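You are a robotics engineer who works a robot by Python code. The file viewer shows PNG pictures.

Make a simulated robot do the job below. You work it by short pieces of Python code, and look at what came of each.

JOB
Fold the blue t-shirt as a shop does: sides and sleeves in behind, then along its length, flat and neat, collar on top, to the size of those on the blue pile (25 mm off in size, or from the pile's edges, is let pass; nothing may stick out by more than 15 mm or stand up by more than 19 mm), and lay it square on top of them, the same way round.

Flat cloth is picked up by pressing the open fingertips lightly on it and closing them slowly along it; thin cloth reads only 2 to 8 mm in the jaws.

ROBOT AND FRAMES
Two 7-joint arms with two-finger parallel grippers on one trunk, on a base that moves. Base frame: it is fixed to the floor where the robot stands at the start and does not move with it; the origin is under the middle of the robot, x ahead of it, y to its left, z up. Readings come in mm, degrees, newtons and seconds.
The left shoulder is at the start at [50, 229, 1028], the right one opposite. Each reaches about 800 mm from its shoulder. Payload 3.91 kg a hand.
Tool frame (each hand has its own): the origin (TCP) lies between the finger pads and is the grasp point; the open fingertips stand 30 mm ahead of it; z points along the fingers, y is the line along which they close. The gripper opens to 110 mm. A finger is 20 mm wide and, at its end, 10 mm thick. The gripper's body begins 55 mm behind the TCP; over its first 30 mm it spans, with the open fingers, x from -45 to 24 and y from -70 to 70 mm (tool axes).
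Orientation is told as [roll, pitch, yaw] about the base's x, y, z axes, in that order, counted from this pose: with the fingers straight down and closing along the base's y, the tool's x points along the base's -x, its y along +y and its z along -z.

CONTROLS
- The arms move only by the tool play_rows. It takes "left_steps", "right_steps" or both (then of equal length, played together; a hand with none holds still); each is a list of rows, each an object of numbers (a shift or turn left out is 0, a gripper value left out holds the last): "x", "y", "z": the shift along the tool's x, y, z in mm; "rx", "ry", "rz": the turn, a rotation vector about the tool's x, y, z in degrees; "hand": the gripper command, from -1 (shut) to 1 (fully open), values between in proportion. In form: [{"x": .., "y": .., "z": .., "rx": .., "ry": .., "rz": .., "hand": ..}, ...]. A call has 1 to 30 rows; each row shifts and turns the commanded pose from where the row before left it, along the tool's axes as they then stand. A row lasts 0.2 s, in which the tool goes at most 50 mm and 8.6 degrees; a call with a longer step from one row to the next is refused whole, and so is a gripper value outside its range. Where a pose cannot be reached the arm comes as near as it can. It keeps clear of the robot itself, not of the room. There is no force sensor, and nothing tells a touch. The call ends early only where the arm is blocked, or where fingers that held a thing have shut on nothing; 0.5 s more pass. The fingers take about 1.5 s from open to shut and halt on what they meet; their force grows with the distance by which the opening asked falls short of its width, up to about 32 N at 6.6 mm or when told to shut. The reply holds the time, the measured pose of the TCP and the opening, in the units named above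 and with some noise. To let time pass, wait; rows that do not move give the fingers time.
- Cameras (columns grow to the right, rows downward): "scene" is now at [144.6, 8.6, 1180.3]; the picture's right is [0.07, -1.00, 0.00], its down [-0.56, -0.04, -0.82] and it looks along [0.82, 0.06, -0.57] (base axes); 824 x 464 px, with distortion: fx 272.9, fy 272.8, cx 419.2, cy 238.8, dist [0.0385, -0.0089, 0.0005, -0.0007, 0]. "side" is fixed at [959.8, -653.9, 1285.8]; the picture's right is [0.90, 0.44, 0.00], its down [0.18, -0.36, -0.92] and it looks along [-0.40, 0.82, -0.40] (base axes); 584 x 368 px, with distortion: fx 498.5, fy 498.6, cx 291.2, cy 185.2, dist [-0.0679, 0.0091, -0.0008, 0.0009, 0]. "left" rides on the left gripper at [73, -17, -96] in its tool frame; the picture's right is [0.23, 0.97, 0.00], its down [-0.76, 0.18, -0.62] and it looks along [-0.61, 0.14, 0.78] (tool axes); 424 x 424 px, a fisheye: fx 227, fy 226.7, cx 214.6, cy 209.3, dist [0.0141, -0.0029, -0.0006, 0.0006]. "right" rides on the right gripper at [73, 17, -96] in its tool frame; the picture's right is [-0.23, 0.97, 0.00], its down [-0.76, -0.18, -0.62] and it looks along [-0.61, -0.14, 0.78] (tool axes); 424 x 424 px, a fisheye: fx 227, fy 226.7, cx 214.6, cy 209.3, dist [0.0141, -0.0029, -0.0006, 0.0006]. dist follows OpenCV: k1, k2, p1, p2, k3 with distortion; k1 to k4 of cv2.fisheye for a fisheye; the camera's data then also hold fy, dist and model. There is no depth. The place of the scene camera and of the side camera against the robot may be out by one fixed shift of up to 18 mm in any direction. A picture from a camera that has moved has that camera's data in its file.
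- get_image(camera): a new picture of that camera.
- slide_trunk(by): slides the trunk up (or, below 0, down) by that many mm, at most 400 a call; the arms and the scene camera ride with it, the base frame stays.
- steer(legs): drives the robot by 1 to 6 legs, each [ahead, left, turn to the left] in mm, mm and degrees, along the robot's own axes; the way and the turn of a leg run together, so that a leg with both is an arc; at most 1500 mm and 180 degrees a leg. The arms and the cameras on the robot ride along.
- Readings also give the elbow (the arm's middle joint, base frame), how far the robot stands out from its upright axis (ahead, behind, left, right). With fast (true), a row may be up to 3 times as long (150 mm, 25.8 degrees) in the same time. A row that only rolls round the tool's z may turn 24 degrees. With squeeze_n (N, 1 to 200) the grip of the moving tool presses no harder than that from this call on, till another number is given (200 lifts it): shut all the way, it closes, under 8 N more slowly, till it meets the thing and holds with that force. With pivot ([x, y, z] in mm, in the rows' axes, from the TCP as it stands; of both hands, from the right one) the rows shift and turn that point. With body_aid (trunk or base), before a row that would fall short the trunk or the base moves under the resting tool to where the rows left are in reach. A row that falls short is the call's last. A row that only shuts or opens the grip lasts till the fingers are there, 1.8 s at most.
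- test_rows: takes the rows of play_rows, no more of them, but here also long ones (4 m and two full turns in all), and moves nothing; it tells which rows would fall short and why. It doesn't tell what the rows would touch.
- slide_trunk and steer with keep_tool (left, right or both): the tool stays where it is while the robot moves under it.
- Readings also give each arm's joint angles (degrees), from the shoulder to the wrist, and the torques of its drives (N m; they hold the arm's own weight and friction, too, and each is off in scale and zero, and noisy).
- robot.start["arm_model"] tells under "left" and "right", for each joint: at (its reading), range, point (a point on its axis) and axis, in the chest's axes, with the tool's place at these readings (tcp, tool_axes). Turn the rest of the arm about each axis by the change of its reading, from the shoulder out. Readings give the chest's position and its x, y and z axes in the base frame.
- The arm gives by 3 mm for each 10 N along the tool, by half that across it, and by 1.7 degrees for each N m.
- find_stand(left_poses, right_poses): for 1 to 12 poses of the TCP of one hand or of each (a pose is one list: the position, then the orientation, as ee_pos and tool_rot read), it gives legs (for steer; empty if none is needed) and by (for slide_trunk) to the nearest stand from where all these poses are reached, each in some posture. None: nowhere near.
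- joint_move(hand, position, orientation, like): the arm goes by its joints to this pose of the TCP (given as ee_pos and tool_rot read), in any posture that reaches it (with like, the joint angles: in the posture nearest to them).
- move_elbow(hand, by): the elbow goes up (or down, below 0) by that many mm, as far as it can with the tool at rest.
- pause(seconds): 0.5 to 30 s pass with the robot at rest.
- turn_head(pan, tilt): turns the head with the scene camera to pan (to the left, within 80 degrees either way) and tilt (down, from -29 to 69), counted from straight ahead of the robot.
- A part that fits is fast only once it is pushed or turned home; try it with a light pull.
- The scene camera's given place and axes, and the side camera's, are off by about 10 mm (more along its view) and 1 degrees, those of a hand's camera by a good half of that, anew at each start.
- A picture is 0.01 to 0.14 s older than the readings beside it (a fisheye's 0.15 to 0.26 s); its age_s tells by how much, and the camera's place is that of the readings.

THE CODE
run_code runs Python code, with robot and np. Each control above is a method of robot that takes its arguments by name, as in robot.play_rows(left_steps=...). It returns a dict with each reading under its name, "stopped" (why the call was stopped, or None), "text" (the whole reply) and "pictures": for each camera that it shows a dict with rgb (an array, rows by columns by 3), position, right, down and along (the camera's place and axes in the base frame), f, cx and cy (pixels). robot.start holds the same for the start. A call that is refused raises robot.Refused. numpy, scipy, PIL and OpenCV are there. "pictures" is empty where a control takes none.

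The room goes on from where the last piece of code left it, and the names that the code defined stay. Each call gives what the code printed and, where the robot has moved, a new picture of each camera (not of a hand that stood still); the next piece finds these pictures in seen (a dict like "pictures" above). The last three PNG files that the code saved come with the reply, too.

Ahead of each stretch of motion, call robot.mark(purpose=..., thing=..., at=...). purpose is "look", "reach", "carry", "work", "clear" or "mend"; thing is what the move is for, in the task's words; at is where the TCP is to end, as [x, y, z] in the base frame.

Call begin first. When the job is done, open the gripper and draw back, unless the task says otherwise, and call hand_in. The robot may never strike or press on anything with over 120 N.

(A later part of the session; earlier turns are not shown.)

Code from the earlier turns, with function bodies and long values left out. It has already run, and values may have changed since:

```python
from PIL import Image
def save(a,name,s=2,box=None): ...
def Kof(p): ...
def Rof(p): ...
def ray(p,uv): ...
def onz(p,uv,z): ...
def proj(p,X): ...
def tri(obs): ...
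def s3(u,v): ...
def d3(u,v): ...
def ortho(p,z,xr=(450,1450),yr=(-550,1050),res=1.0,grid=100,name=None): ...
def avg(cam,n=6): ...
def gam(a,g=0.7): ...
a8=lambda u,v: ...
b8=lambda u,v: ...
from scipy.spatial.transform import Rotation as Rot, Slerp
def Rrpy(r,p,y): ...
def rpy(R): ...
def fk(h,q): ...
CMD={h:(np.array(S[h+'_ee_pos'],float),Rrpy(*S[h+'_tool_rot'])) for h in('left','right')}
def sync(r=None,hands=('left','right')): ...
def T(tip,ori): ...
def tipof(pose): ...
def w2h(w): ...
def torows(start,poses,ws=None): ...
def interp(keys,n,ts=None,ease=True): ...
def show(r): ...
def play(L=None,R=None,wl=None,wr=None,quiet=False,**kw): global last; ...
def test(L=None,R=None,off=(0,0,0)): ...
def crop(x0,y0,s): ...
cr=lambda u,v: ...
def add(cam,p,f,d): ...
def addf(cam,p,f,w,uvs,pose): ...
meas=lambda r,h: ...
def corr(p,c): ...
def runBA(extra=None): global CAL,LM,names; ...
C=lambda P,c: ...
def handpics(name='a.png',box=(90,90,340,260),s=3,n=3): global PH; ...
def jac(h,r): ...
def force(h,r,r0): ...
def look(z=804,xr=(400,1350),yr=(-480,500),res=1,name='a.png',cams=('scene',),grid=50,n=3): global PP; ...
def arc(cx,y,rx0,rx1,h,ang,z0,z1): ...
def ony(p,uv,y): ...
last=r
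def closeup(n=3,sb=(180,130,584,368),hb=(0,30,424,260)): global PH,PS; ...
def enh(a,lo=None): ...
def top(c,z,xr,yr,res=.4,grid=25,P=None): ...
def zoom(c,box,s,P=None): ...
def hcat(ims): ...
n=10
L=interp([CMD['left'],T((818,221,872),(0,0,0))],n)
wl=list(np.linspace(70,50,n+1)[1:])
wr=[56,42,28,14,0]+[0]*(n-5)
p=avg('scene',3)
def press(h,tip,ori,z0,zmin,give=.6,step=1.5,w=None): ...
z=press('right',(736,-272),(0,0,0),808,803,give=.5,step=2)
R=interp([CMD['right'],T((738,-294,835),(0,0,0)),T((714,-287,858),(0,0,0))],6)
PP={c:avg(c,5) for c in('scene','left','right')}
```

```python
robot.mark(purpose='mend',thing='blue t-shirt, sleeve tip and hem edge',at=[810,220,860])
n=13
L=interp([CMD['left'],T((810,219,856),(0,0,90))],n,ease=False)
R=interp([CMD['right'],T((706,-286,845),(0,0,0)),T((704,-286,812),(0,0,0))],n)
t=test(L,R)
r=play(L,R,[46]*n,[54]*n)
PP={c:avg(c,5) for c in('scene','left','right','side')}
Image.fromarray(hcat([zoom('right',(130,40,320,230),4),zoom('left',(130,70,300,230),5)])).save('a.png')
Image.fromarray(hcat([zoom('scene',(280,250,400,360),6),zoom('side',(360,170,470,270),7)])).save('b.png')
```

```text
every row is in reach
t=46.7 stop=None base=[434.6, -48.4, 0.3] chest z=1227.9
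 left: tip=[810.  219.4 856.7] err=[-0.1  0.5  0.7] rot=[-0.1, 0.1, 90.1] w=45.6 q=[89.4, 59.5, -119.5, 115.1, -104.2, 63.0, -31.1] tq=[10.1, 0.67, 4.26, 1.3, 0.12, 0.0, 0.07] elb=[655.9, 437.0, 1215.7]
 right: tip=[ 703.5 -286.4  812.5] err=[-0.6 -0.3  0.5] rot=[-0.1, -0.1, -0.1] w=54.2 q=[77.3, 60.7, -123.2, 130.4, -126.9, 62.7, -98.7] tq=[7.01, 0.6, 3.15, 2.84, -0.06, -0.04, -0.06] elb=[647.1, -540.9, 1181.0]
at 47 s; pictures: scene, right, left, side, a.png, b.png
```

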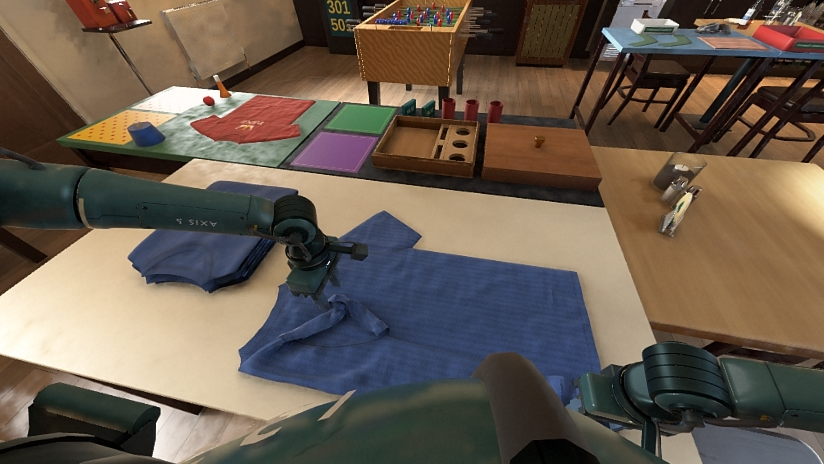

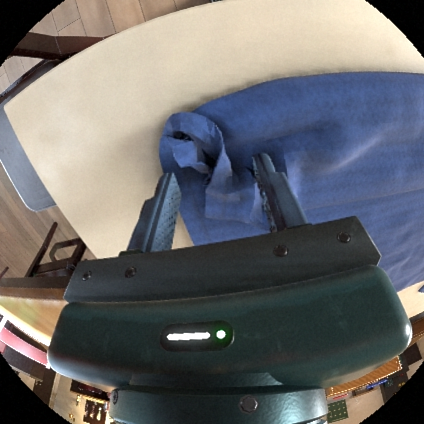

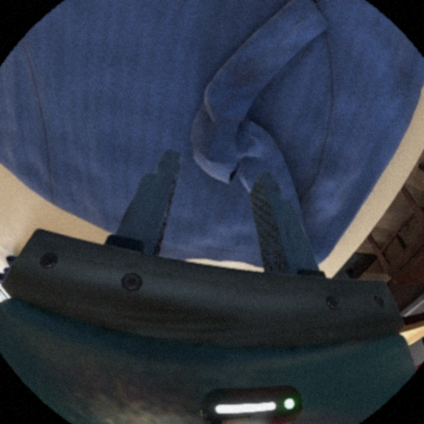

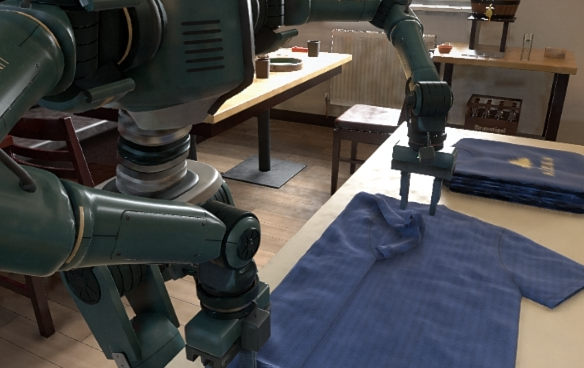

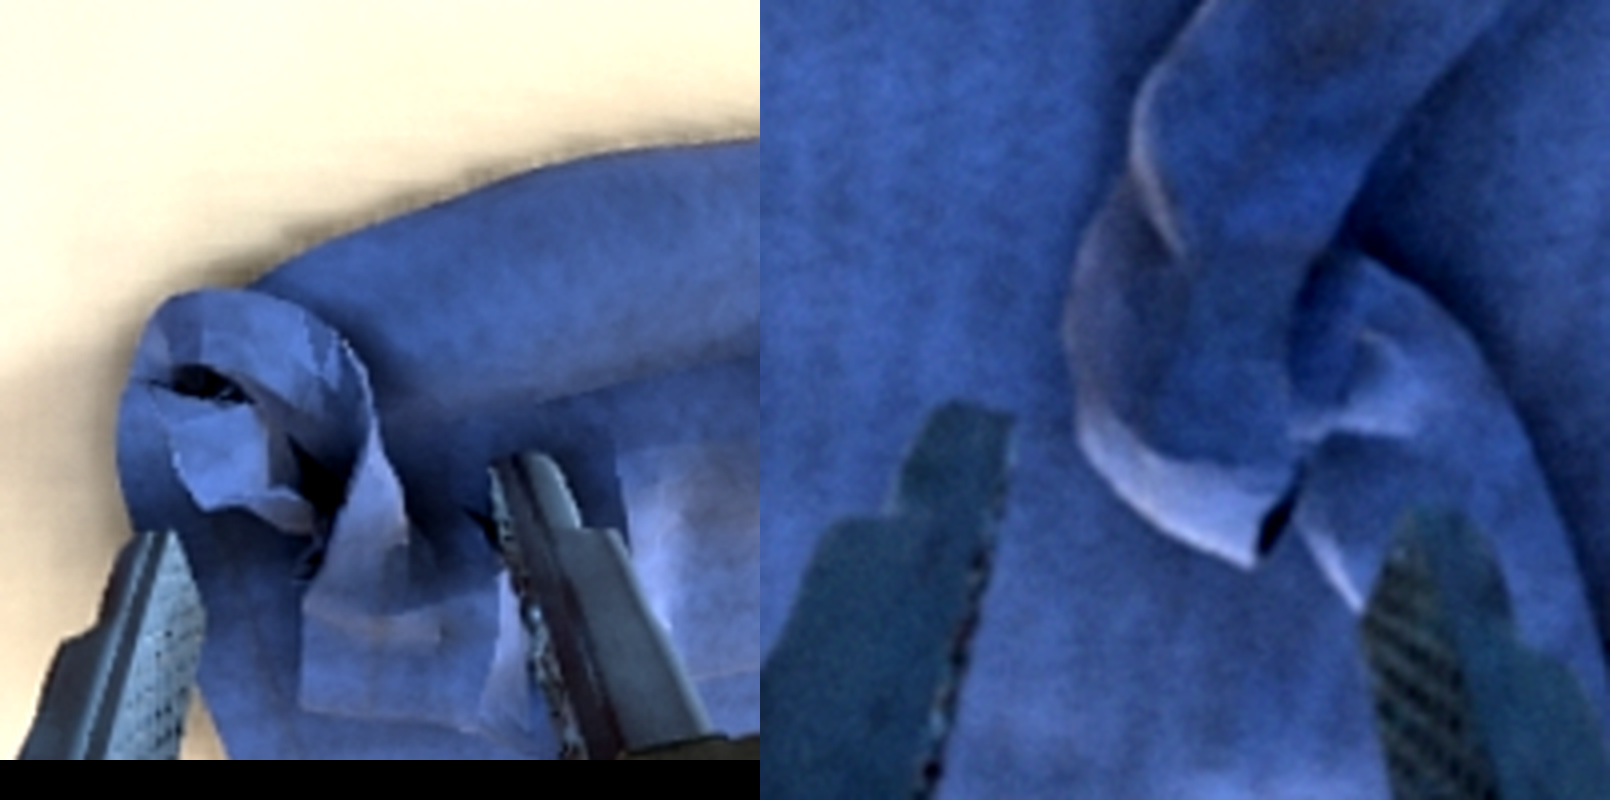

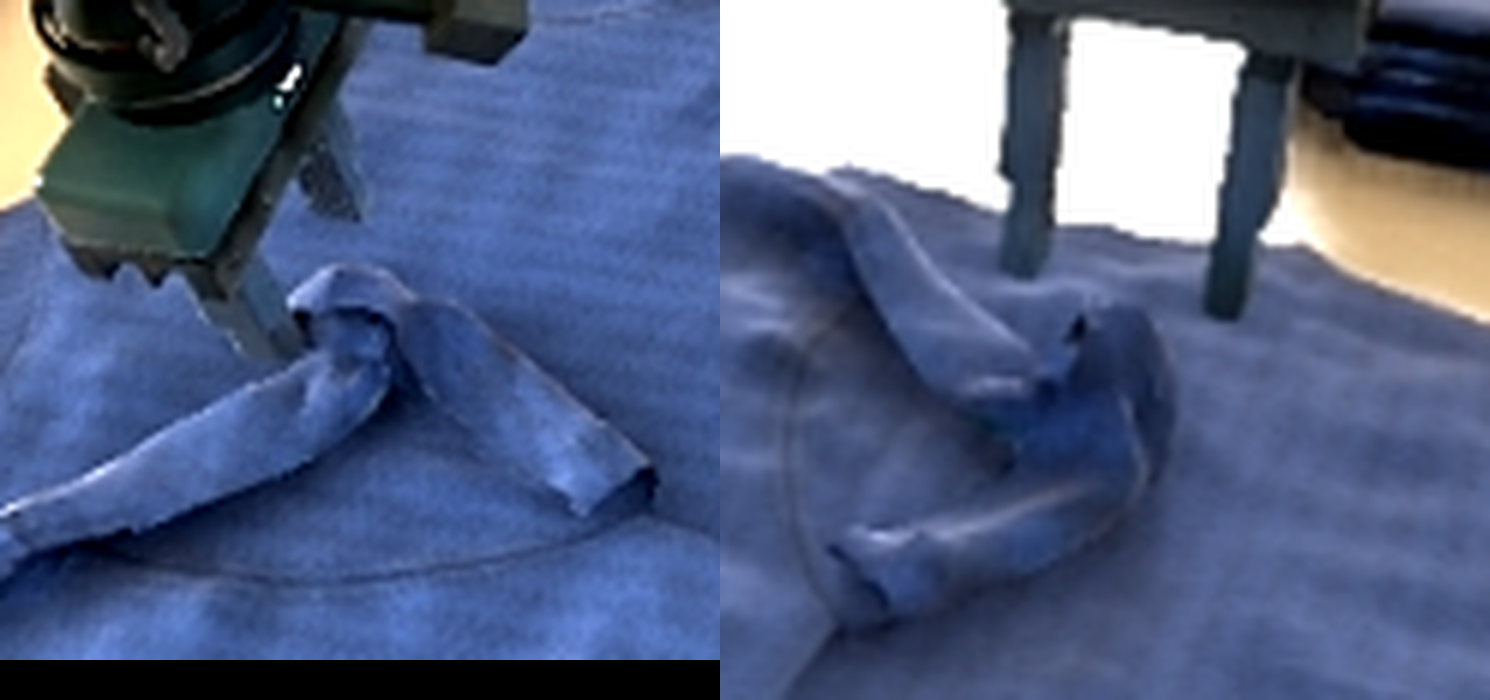

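```python
def rot(ax,deg): ax=np.array(ax,float); return Rot.from_rotvec(ax/np.linalg.norm(ax)*deg,degrees=True).as_matrix()
oL=rot([0,1,0],-40)@Rrpy(0,0,90)
L=interp([CMD['left'],T((792,222,860),oL),T((813,222,834),oL)],11,ts=[0,.68,1],ease=False)
t=test(L)
r=play(L,wl=[42]*11)
PP={c:avg(c,4) for c in('scene','left','side')}
Image.fromarray(hcat([zoom('left',(130,70,300,230),5),zoom('side',(340,160,450,260),7)])).save('a.png')
```

```text
left hand would fall short: row 7 (row 7: joint 5 at its end (1 is at the shoulder); short by 3.0 mm and 5.0 degrees; another posture of the arm reaches the last pose; with body_aid the robot looks for a place from which the rows are in reach)
t=48.8 stop=None base=[434.6, -48.4, 0.3] chest z=1227.1
 left: tip=[792.5 222.7 861.5] err=[-17.3   0.8  29.8] rot=[-32.4, 0.0, 89.7] w=41.5 q=[39.9, 75.6, -82.8, 136.0, -163.5, 61.5, -10.2] tq=[6.21, 5.47, 3.1, 4.03, -0.7, -0.21, 0.11] elb=[546.8, 473.9, 1155.1]
 right: tip=[ 703.7 -286.4  812.5] err=[-0.4 -0.3  0.5] rot=[-0.1, -0.1, -0.1] w=54.2 q=[77.4, 60.7, -123.2, 130.5, -126.8, 62.8, -98.8] tq=[7.92, 1.42, 3.34, 3.37, 0.1, 0.08, -0.11] elb=[647.1, -542.1, 1179.8]
at 49 s; pictures: scene, left, side, a.png
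```

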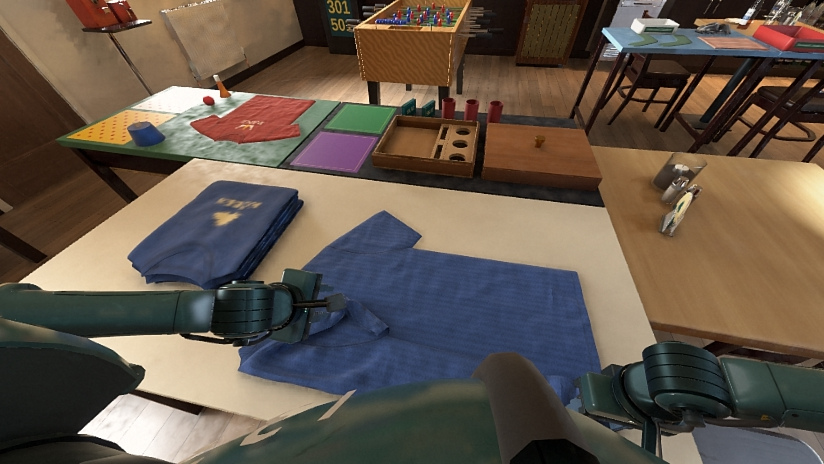

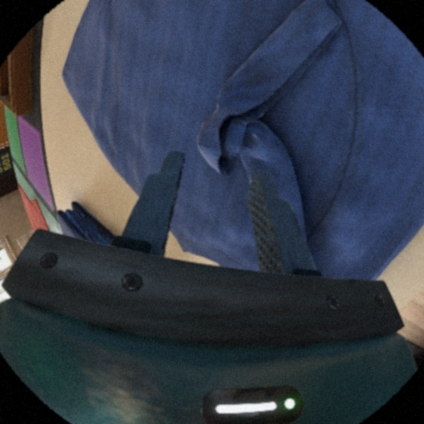

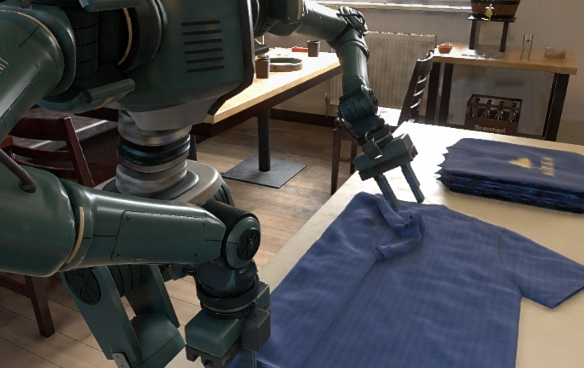

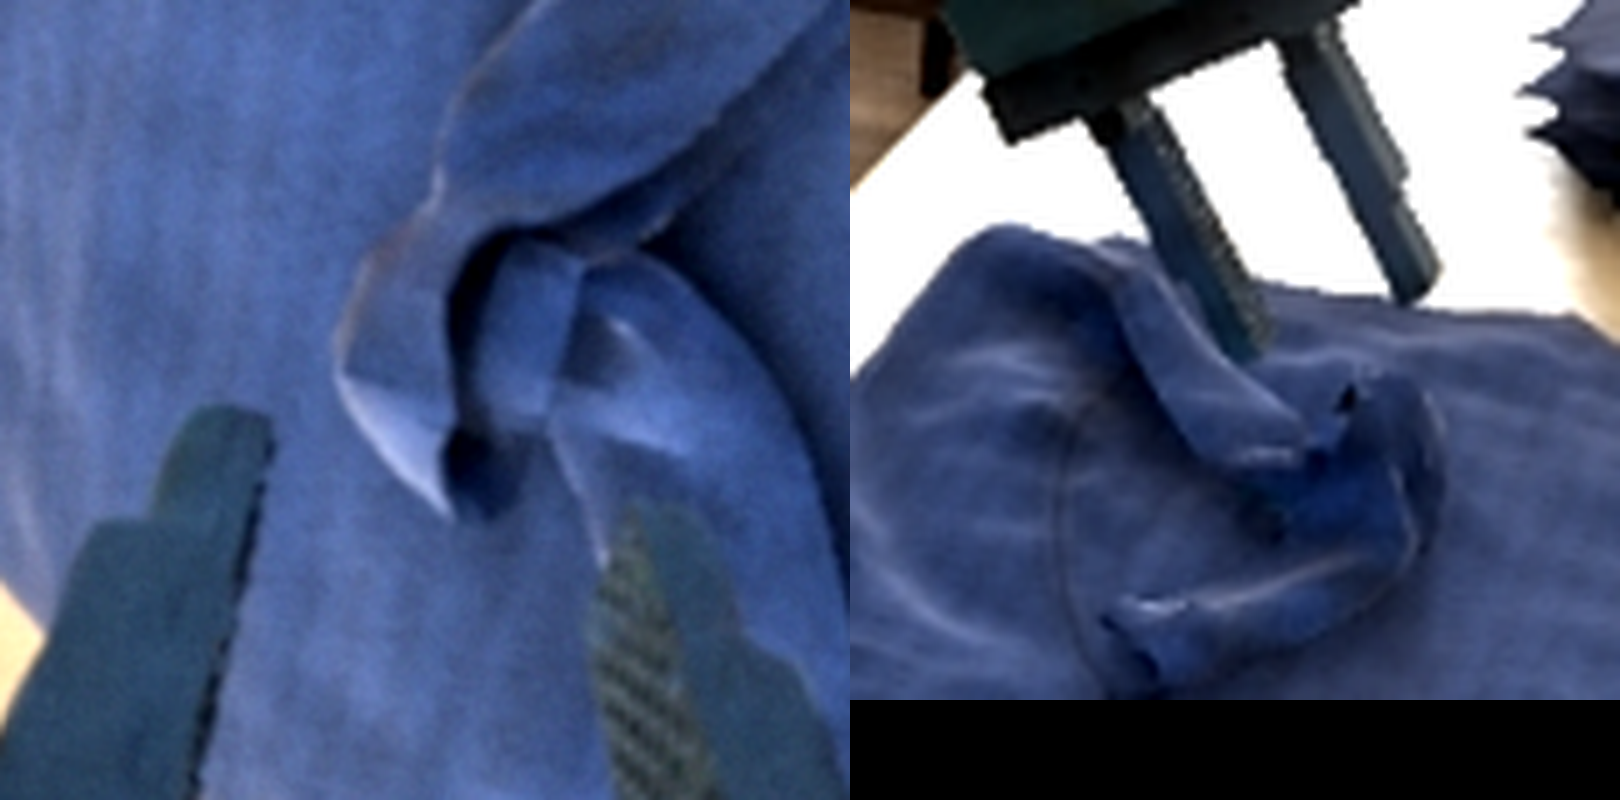

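```python
print(last['text'][:400])
sync(hands=('left',))
def ok(L=None,R=None):
    "test in chunks; True if all rows are in reach"
    n=len(L if L is not None else R); st=max(1,int(np.ceil(n/30)))
    idx=sorted(set(list(range(st-1,n,st))+[n-1]))[-30:]
    args={}
    for h,ps in(('left',L),('right',R)):
        if ps is not None: args[h+'_steps']=torows(CMD[h],[ps[i] for i in idx])
    t=robot.test_rows(**args)['text']
    if 'every row' not in t: print('NOT OK',t[:700]); return False
    return True
def go(L=None,R=None,wl=None,wr=None,**kw):
    if not ok(L,R): raise RuntimeError('unreachable')
    r=play(L,R,wl,wr,**kw)
    if 'short' in r['text']: print('SHORT',r['text'][:300]); sync(r)
    return r
oL=rot([0,1,0],-32)@Rrpy(0,0,90)
r=go(interp([CMD['left'],T((812,222,832),oL)],4))
PP={c:avg(c,4) for c in('left','side')}
Image.fromarray(hcat([zoom('left',(130,70,300,230),5),zoom('side',(340,160,450,260),7)])).save('a.png')
```

```text
t: 48.8
left_ee_pos: [776.4, 222.8, 886.8]
left_tool_rot: [-32.4, 0.0, 89.7]
left_gripper_width: 41.5
left_joint angles: [39.9, 75.6, -82.8, 136.0, -163.5, 61.5, -10.2]
left_joint torques: [6.21, 5.47, 3.1, 4.03, -0.7, -0.21, 0.11]
left_elbow: [546.8, 473.9, 1155.1]
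left hand out of reach, approached as far as the arm can: row 7 (row 7: joint 5 at its end (1 is at the shoulder); short by 3.0 mm an
t=50.0 stop=None base=[434.6, -48.4, 0.3] chest z=1228.2
 left: tip=[811.9 222.1 831.5] err=[-0.   0.1 -0.4] rot=[-31.8, 0.1, 90.2] w=41.5 q=[28.0, 69.8, -70.7, 128.6, -163.6, 60.3, -15.0] tq=[5.93, 5.34, 3.28, 4.1, -0.67, -0.27, 0.1] elb=[547.9, 463.0, 1120.9]
 right: tip=[ 703.7 -286.4  812.6] err=[-0.4 -0.3  0.6] rot=[-0.1, -0.1, -0.1] w=54.2 q=[77.3, 60.7, -123.2, 130.4, -126.9, 62.7, -98.7] tq=[6.99, 0.51, 3.1, 2.87, 0.0, -0.04, -0.08] elb=[647.0, -541.0, 1180.8]
at 50 s; pictures: scene, left, side, a.png
```

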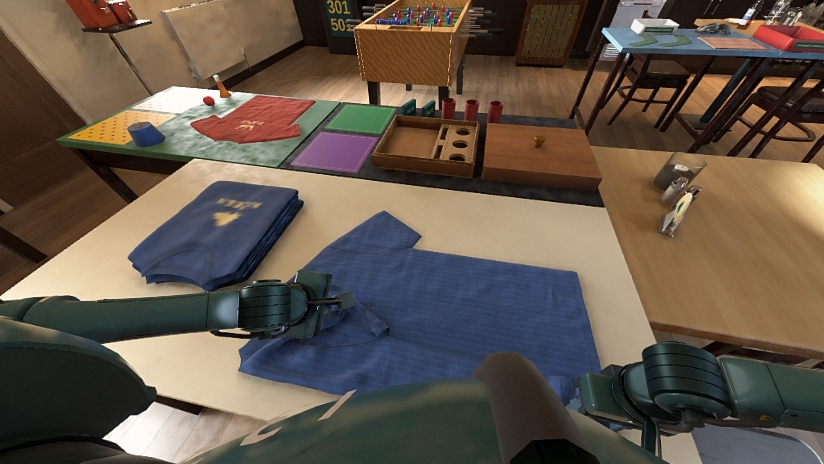

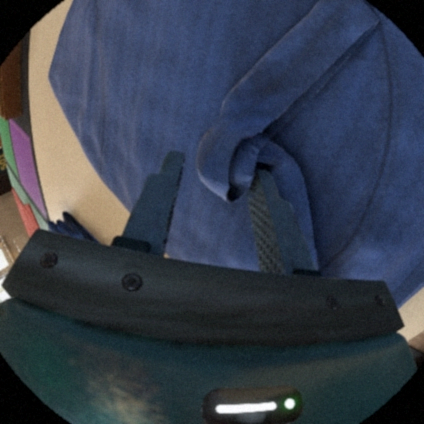

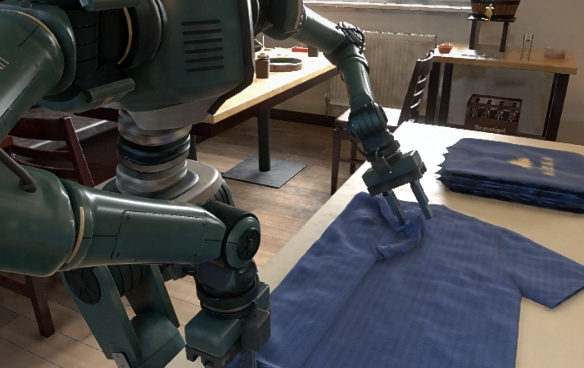

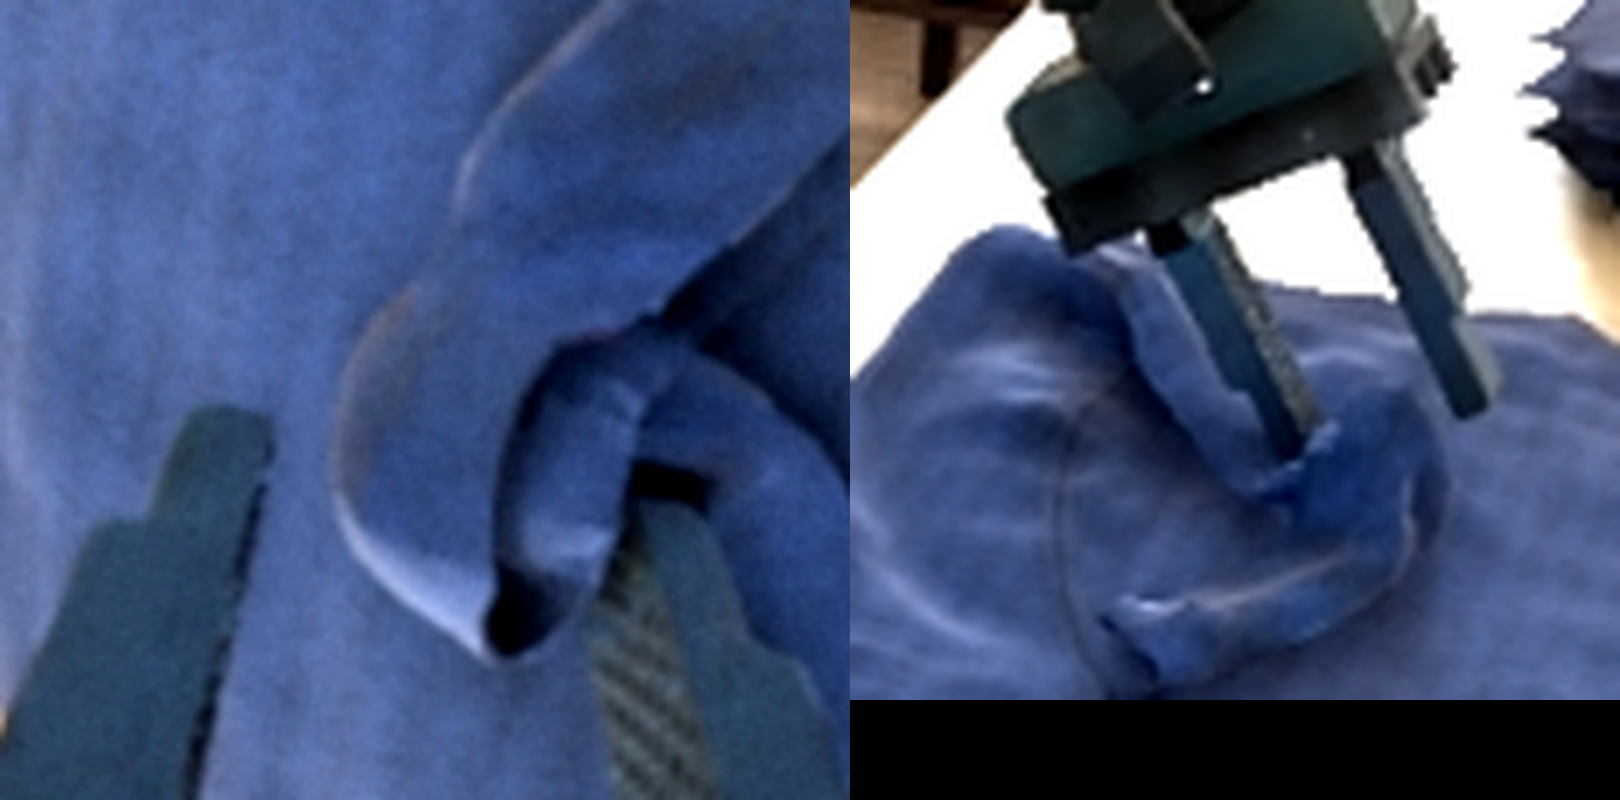

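```python
wl=[36,30,24,18,13,0,0,0]; wr=[46,38,30,22,14,0,0,0]
r=go([CMD['left']]*8,[CMD['right']]*8,wl,wr)
PP={c:avg(c,4) for c in('left','right','side')}
Image.fromarray(hcat([zoom('left',(130,70,300,230),5),zoom('right',(130,60,300,220),5)])).save('a.png')
```

```text
t=57.4 stop=None base=[434.6, -48.4, 0.3] chest z=1228.1
 left: tip=[811.5 222.1 831.5] err=[-0.4  0.1 -0.4] rot=[-31.8, 0.1, 90.2] w=3.1 q=[28.0, 69.9, -70.8, 128.6, -163.6, 60.3, -14.9] tq=[6.1, 5.64, 3.47, 4.24, -0.55, -0.18, 0.07] elb=[547.9, 463.0, 1120.9]
 right: tip=[ 704.5 -285.7  812.5] err=[0.4 0.3 0.5] rot=[0.0, -0.1, -0.1] w=4.3 q=[77.3, 60.6, -123.1, 130.3, -126.7, 62.7, -98.8] tq=[7.56, 1.01, 3.25, 3.22, 0.05, -0.02, -0.1] elb=[648.0, -540.8, 1181.0]
at 57 s; pictures: scene, right, left, side, a.png
```

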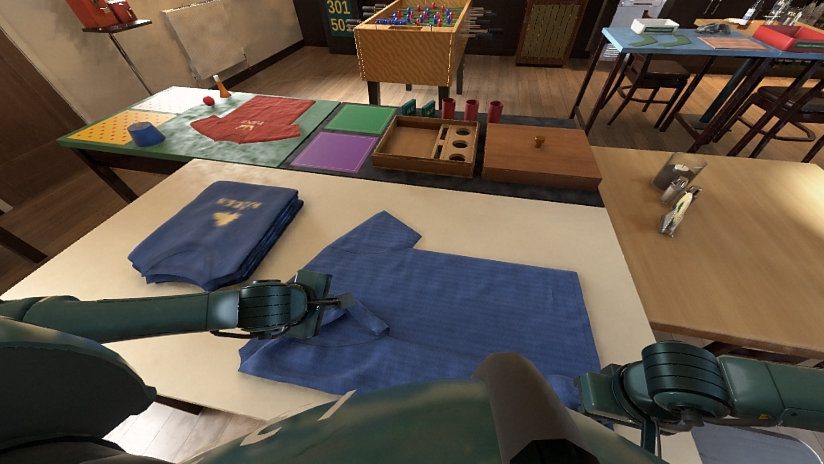

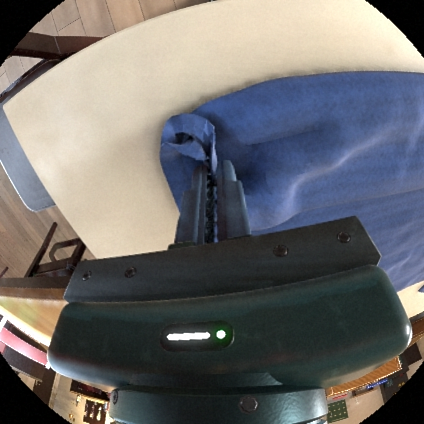

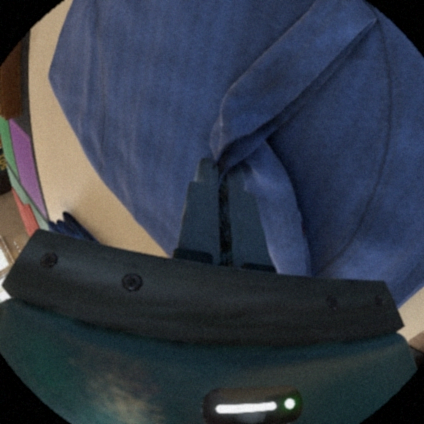

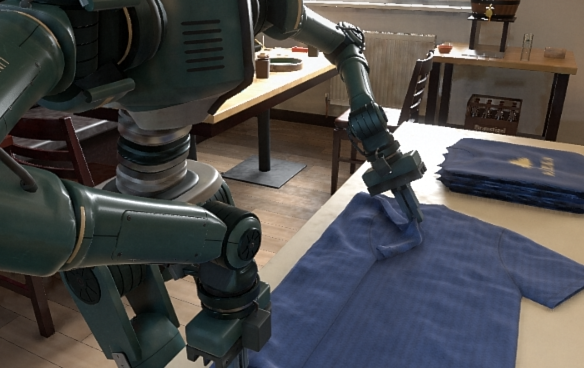

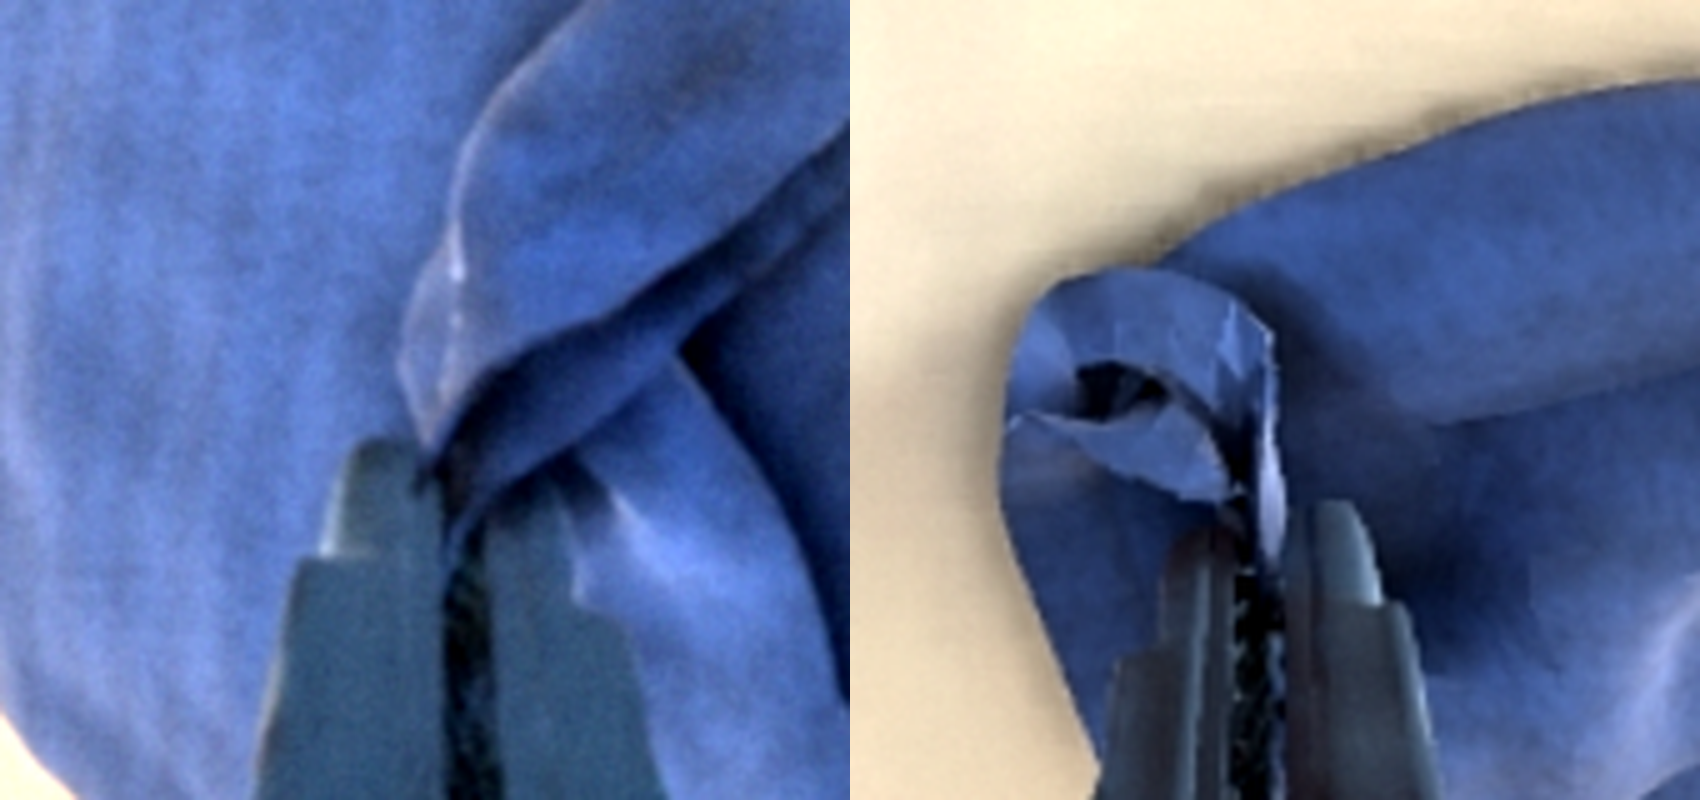

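```python
robot.mark(purpose='mend',thing='blue t-shirt, draw sleeve and hem corner flat',at=[900,190,850])
n=12
o1=rot([.51,.86,0],0)@Rrpy(0,0,75); o2=rot([.51,.86,0],32)@Rrpy(0,0,55)
L=interp([CMD['left'],T((838,212,878),o1),T((876,200,862),o2)],n,ease=False)
R=interp([CMD['right'],T((706,-298,826),(25,0,0)),T((709,-308,830),(50,0,0))],n,ease=False)
r=go(L,R)
PP={c:avg(c,4) for c in('left','right','side','scene')}
Image.fromarray(hcat([zoom('left',(60,20,380,260),3),zoom('right',(100,20,380,260),3)])).save('a.png')
Image.fromarray(top('scene',805,(600,1200),(-360,420),.7,50)).save('c.png')
```

```text
NOT OK right hand would fall short: row 11, 12 (row 11: joint 7 at its end (1 is at the shoulder); short by 4.0 mm and 3.0 degrees; another posture of the arm reaches the last pose; with body_aid the robot looks for a place from which the rows are in reach)
Traceback (most recent call last):
  File "code36", line 7, in <module>
    r=go(L,R)
  File "code34", line 15, in go
    if not ok(L,R): raise RuntimeError('unreachable')
                    ^^^^^^^^^^^^^^^^^^^^^^^^^^^^^^^^^
RuntimeError: unreachable
at 57 s; pictures: scene, side
```

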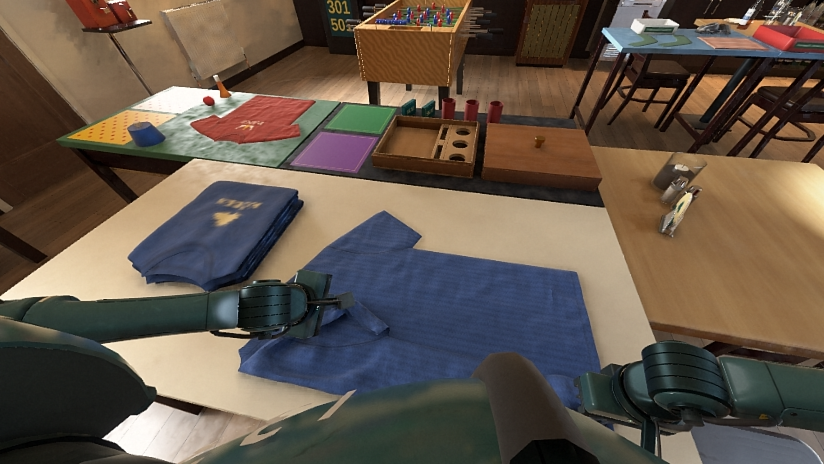

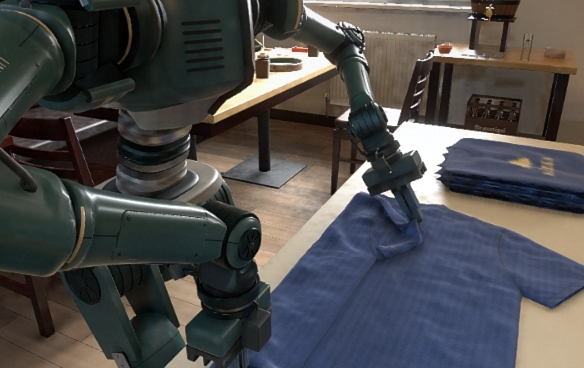

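```python
print(tipof(CMD['left']),tipof(CMD['right']),last['t'])
for rl in (46,42,38,34):
    R=interp([CMD['right'],T((706,-298,826),(rl/2,0,0)),T((709,-308,830),(rl,0,0))],n,ease=False)
    if ok(L,R): break
print('roll',rl)
r=go(L,R)
PP={c:avg(c,4) for c in('left','right','side','scene')}
Image.fromarray(hcat([zoom('left',(60,20,380,260),3),zoom('right',(100,20,380,260),3)])).save('a.png')
Image.fromarray(top('scene',805,(600,1200),(-360,420),.7,50)).save('c.png')
```

```text
[812. 222. 832.] [ 704. -286.  812.] 57.4
NOT OK right hand would fall short: row 12 (row 12: joint 7 at its end (1 is at the shoulder); short by 3.0 mm and 4.0 degrees; another posture of the arm reaches the last pose; with body_aid the robot looks for a place from which the rows are in reach)
roll 42
t=62.7 stop=None base=[434.6, -48.4, 0.3] chest z=1229.1
 left: tip=[876.2 200.2 861.9] err=[ 0.1  0.2 -0. ] rot=[31.8, 2.1, 55.9] w=3.1 q=[68.3, 29.7, -87.2, 69.3, -99.6, 107.4, -83.8] tq=[14.85, 1.63, 4.16, 2.04, 0.01, 0.39, 0.09] elb=[743.8, 315.0, 1127.0]
 right: tip=[ 707.5 -310.1  829.4] err=[-1.6 -1.9 -0.5] rot=[41.6, 0.3, -0.6] w=4.0 q=[-27.1, 58.1, 0.2, 113.7, -86.4, 66.5, -172.7] tq=[2.7, 7.87, 3.92, 3.95, 0.63, -0.09, -0.04] elb=[430.2, -543.0, 1074.0]
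at 63 s; pictures: scene, right, left, side, a.png, c.png
```

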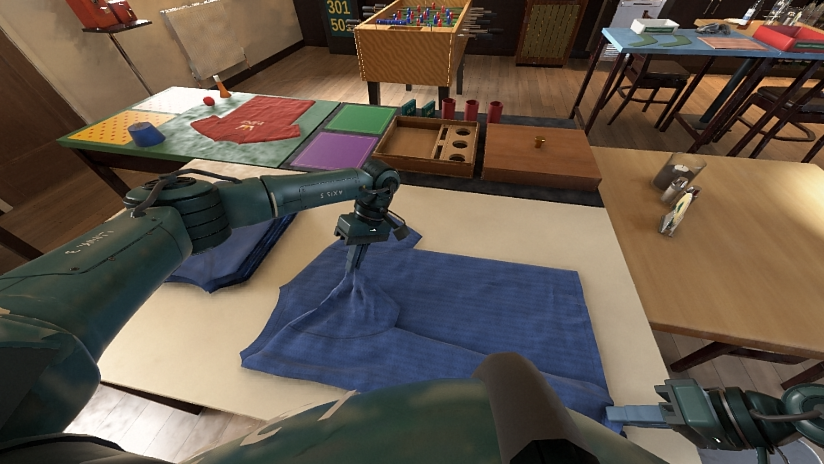

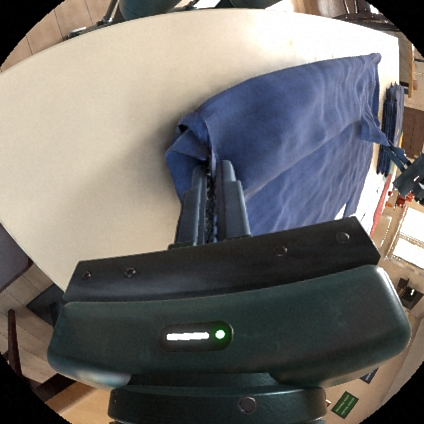

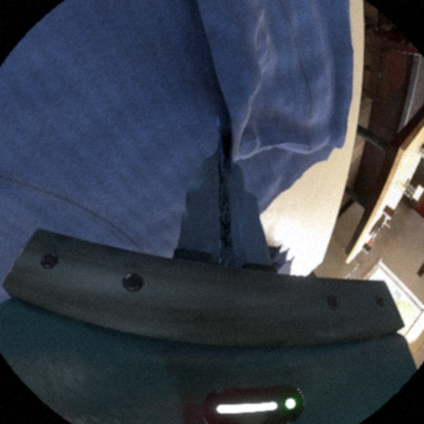

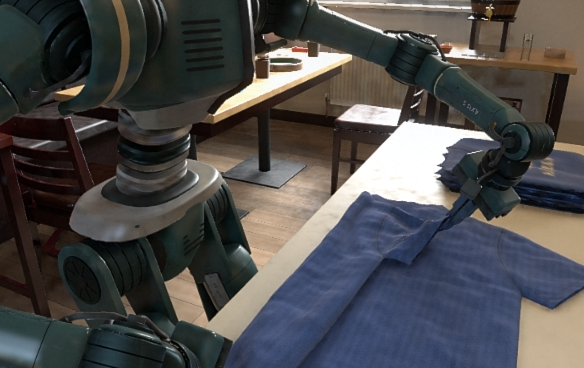

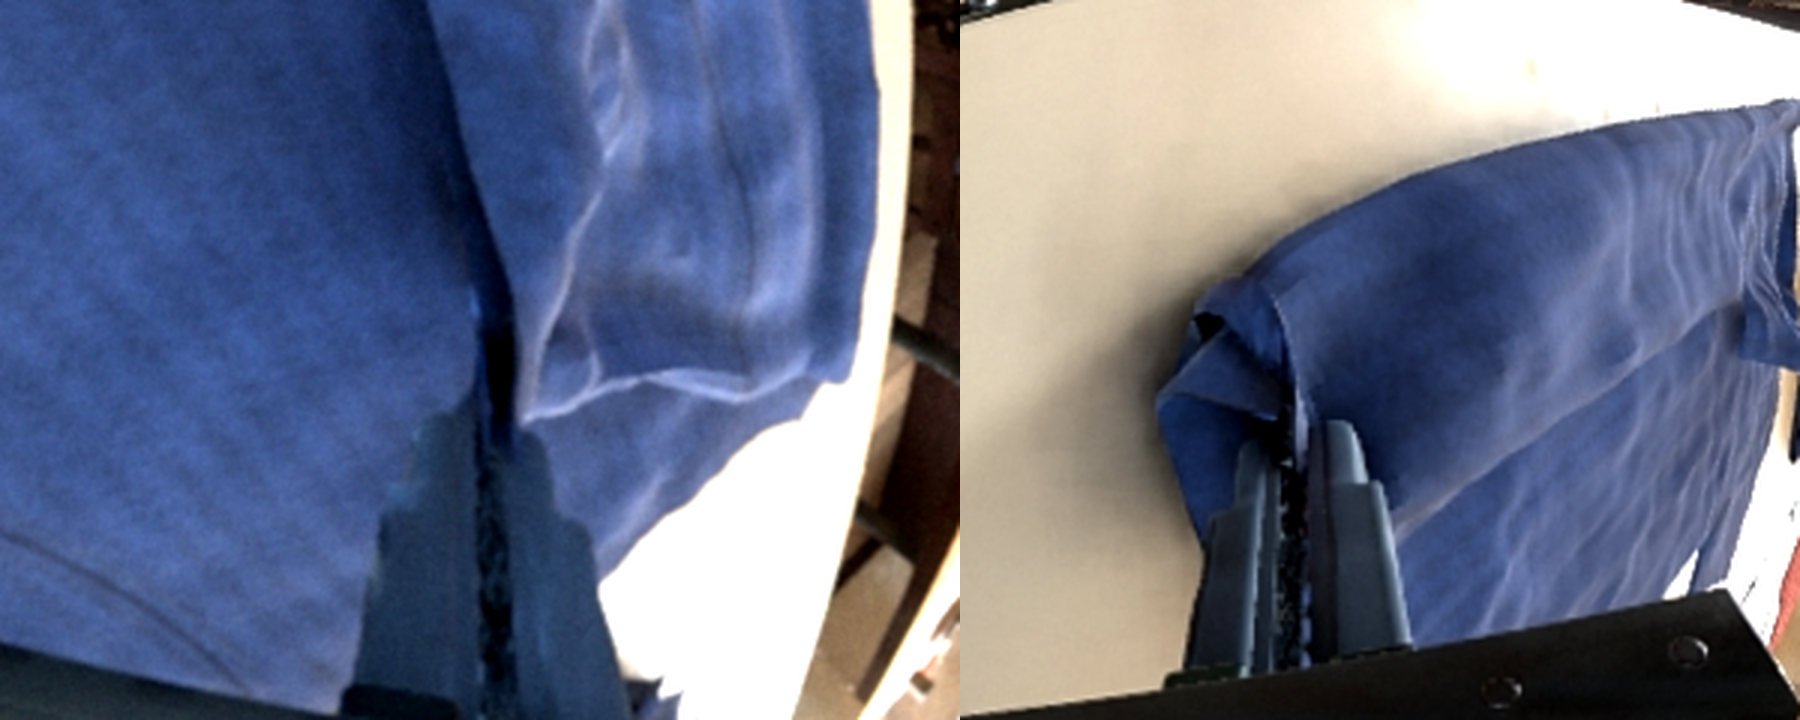

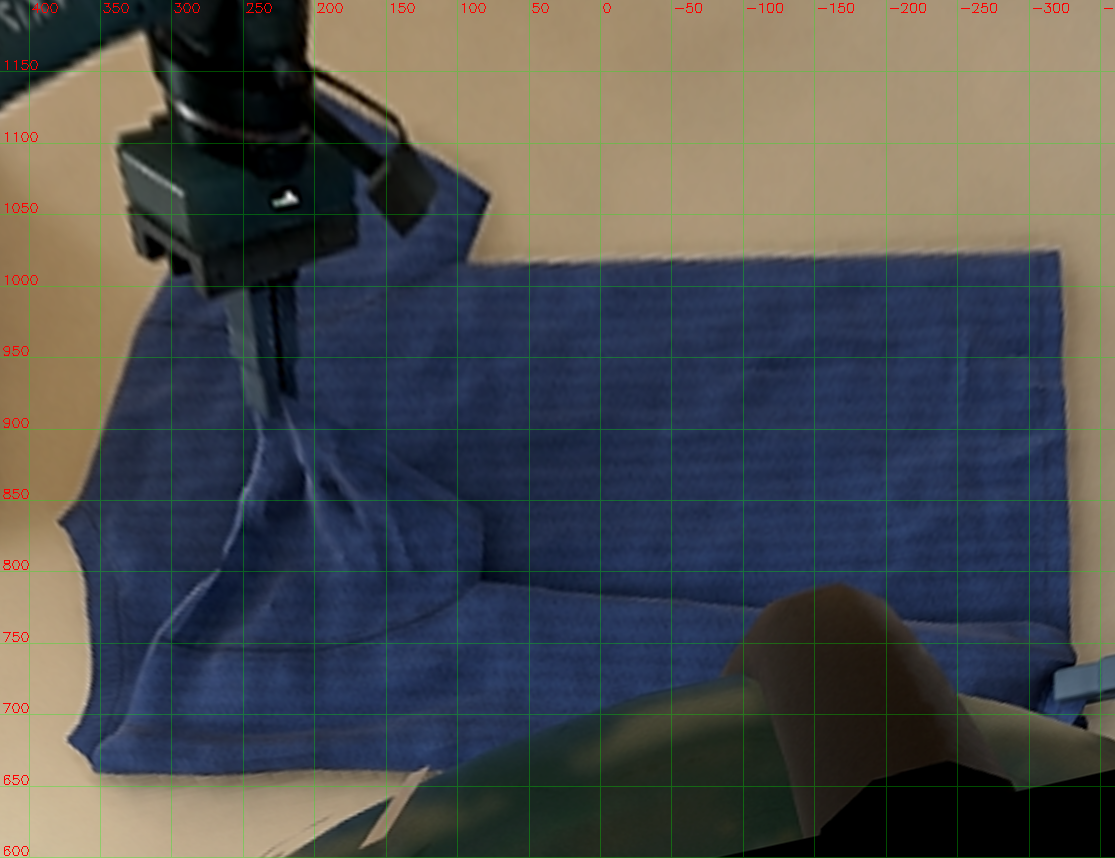

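```python
robot.mark(purpose='mend',thing='blue t-shirt, set near fold line',at=[690,190,990])
oA=rot([.3,.95,0],35)@Rrpy(0,0,62)
n=15
L=interp([CMD['left'],T((815,197,955),oA),T((725,193,1005),oA),T((665,190,985),oA)],n,ts=[0,1.1,2.1,2.8])
r=go(L)
PP={c:avg(c,4) for c in('left','right','side','scene')}
Image.fromarray(hcat([zoom('side',(200,90,520,368),3),zoom('right',(150,20,424,260),3)])).save('a.png')
Image.fromarray(top('scene',805,(560,1100),(-360,420),.7,50)).save('c.png')
```

```text
t=66.3 stop=None base=[434.6, -48.4, 0.3] chest z=1225.1
 left: tip=[664.2 189.5 984.1] err=[-0.8 -0.5 -0.9] rot=[34.6, 5.8, 64.1] w=3.1 q=[92.5, 55.7, -105.8, 127.2, -69.1, 99.2, -46.6] tq=[9.49, 0.36, 3.71, 1.07, 0.6, 0.27, 0.03] elb=[673.9, 424.0, 1227.9]
 right: tip=[ 707.5 -310.   829.6] err=[-1.6 -1.8 -0.3] rot=[41.6, 0.3, -0.6] w=3.7 q=[-27.5, 58.5, 0.8, 114.3, -86.1, 66.5, -172.2] tq=[2.91, 7.17, 3.98, 3.86, 0.6, -0.08, -0.08] elb=[430.9, -544.9, 1072.9]
at 67 s; pictures: scene, left, side, a.png, c.png
```

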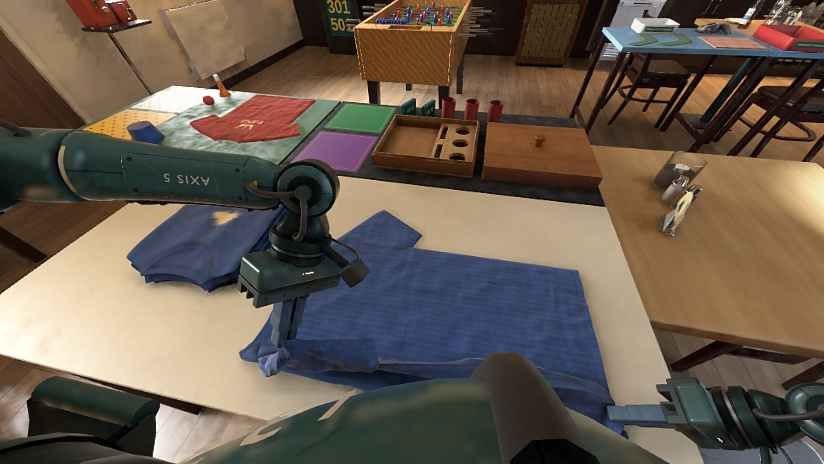

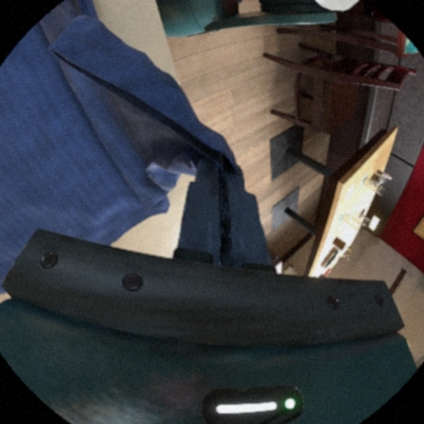

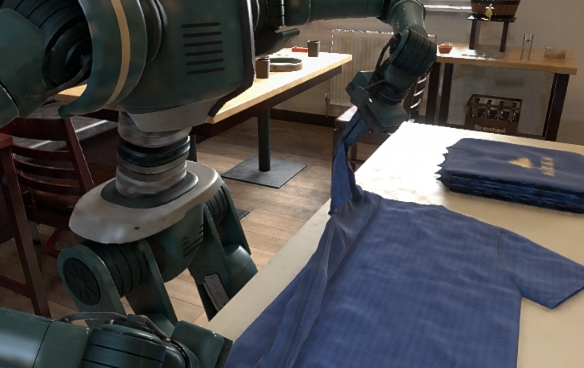

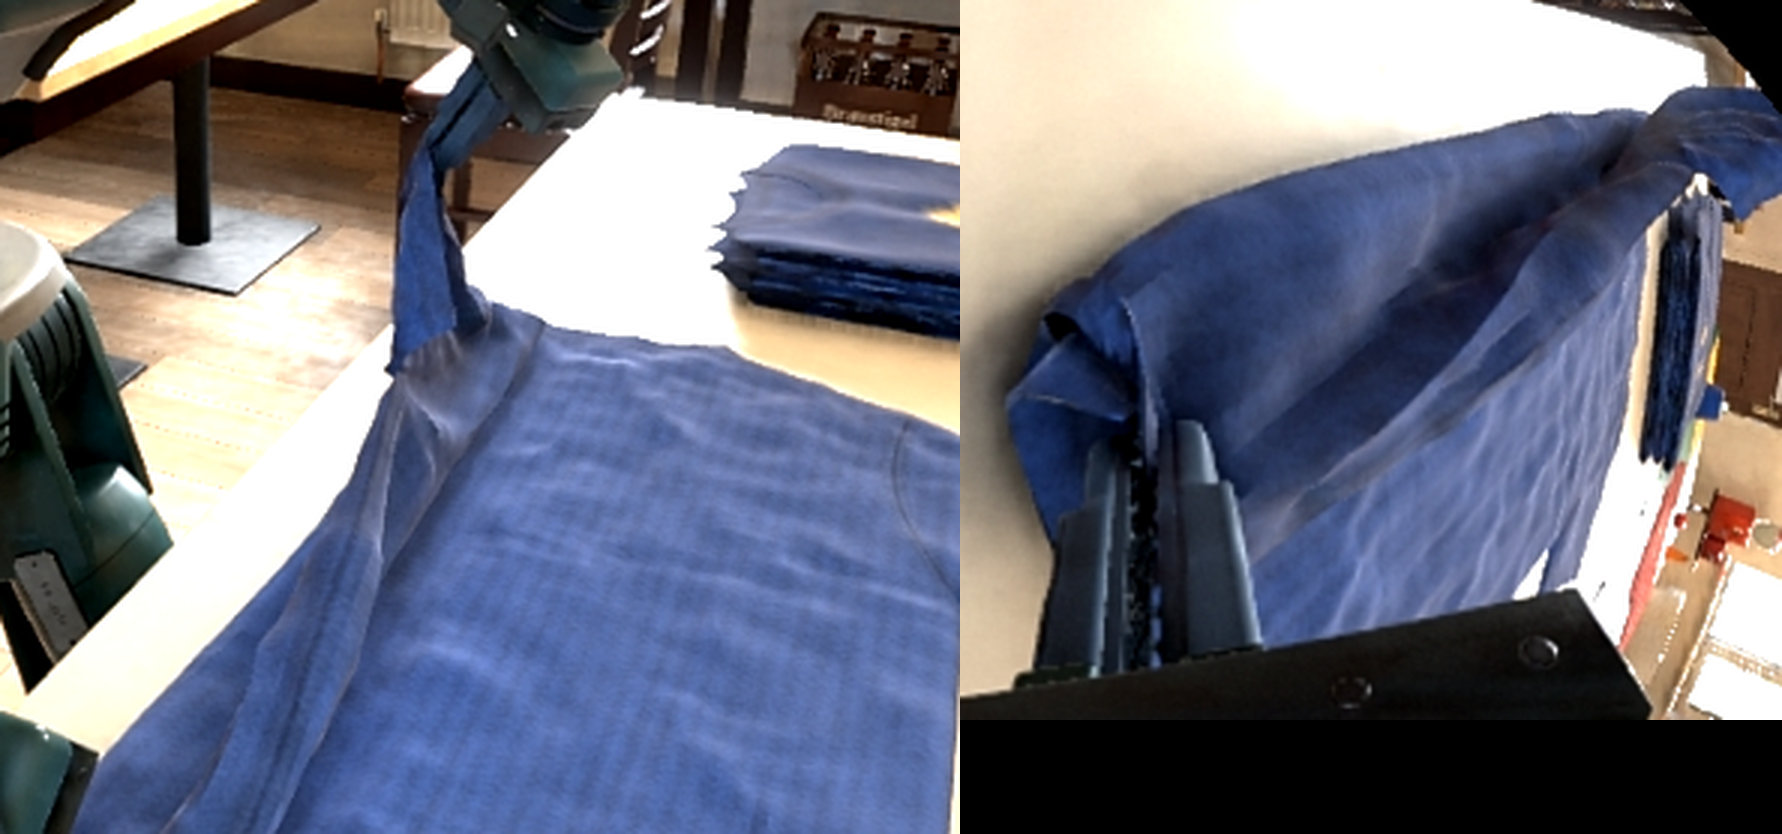

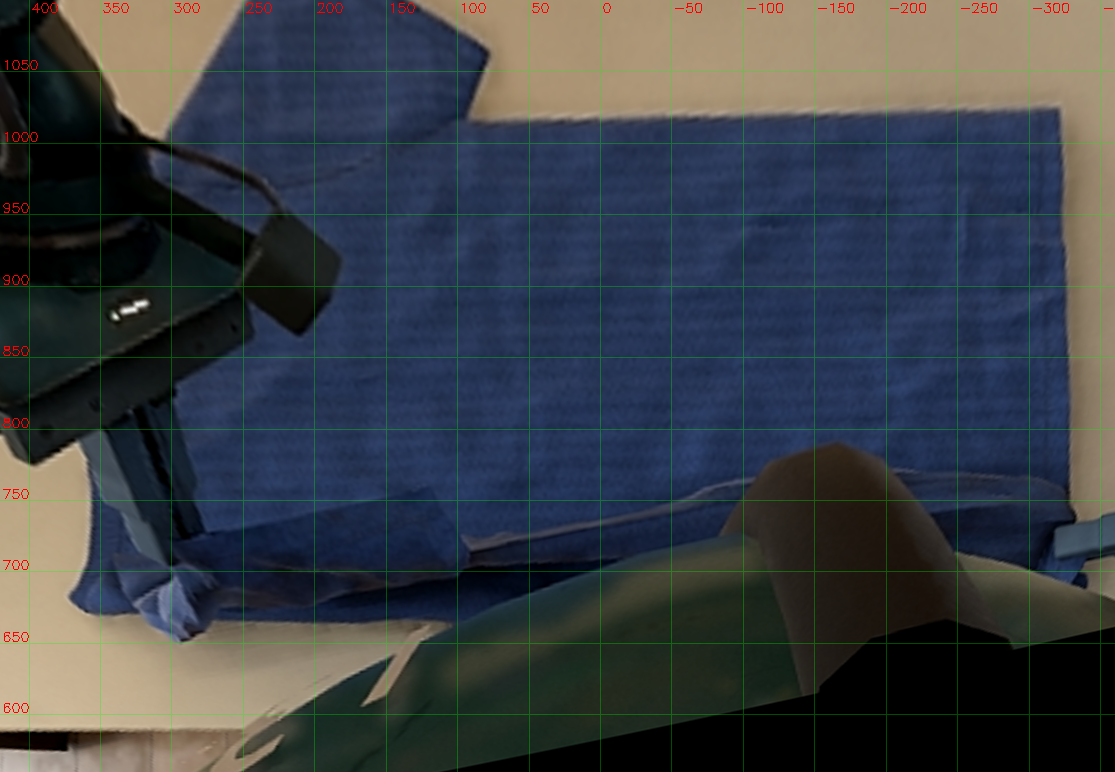

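```python
Image.fromarray(hcat([top('right',806,(560,860),(-380,400),.6,25)])).save('a.png')
Image.fromarray(hcat([top('side',806,(560,860),(-380,400),.6,25)])).save('b.png')
```

```text
at 67 s; pictures: a.png, b.png
```

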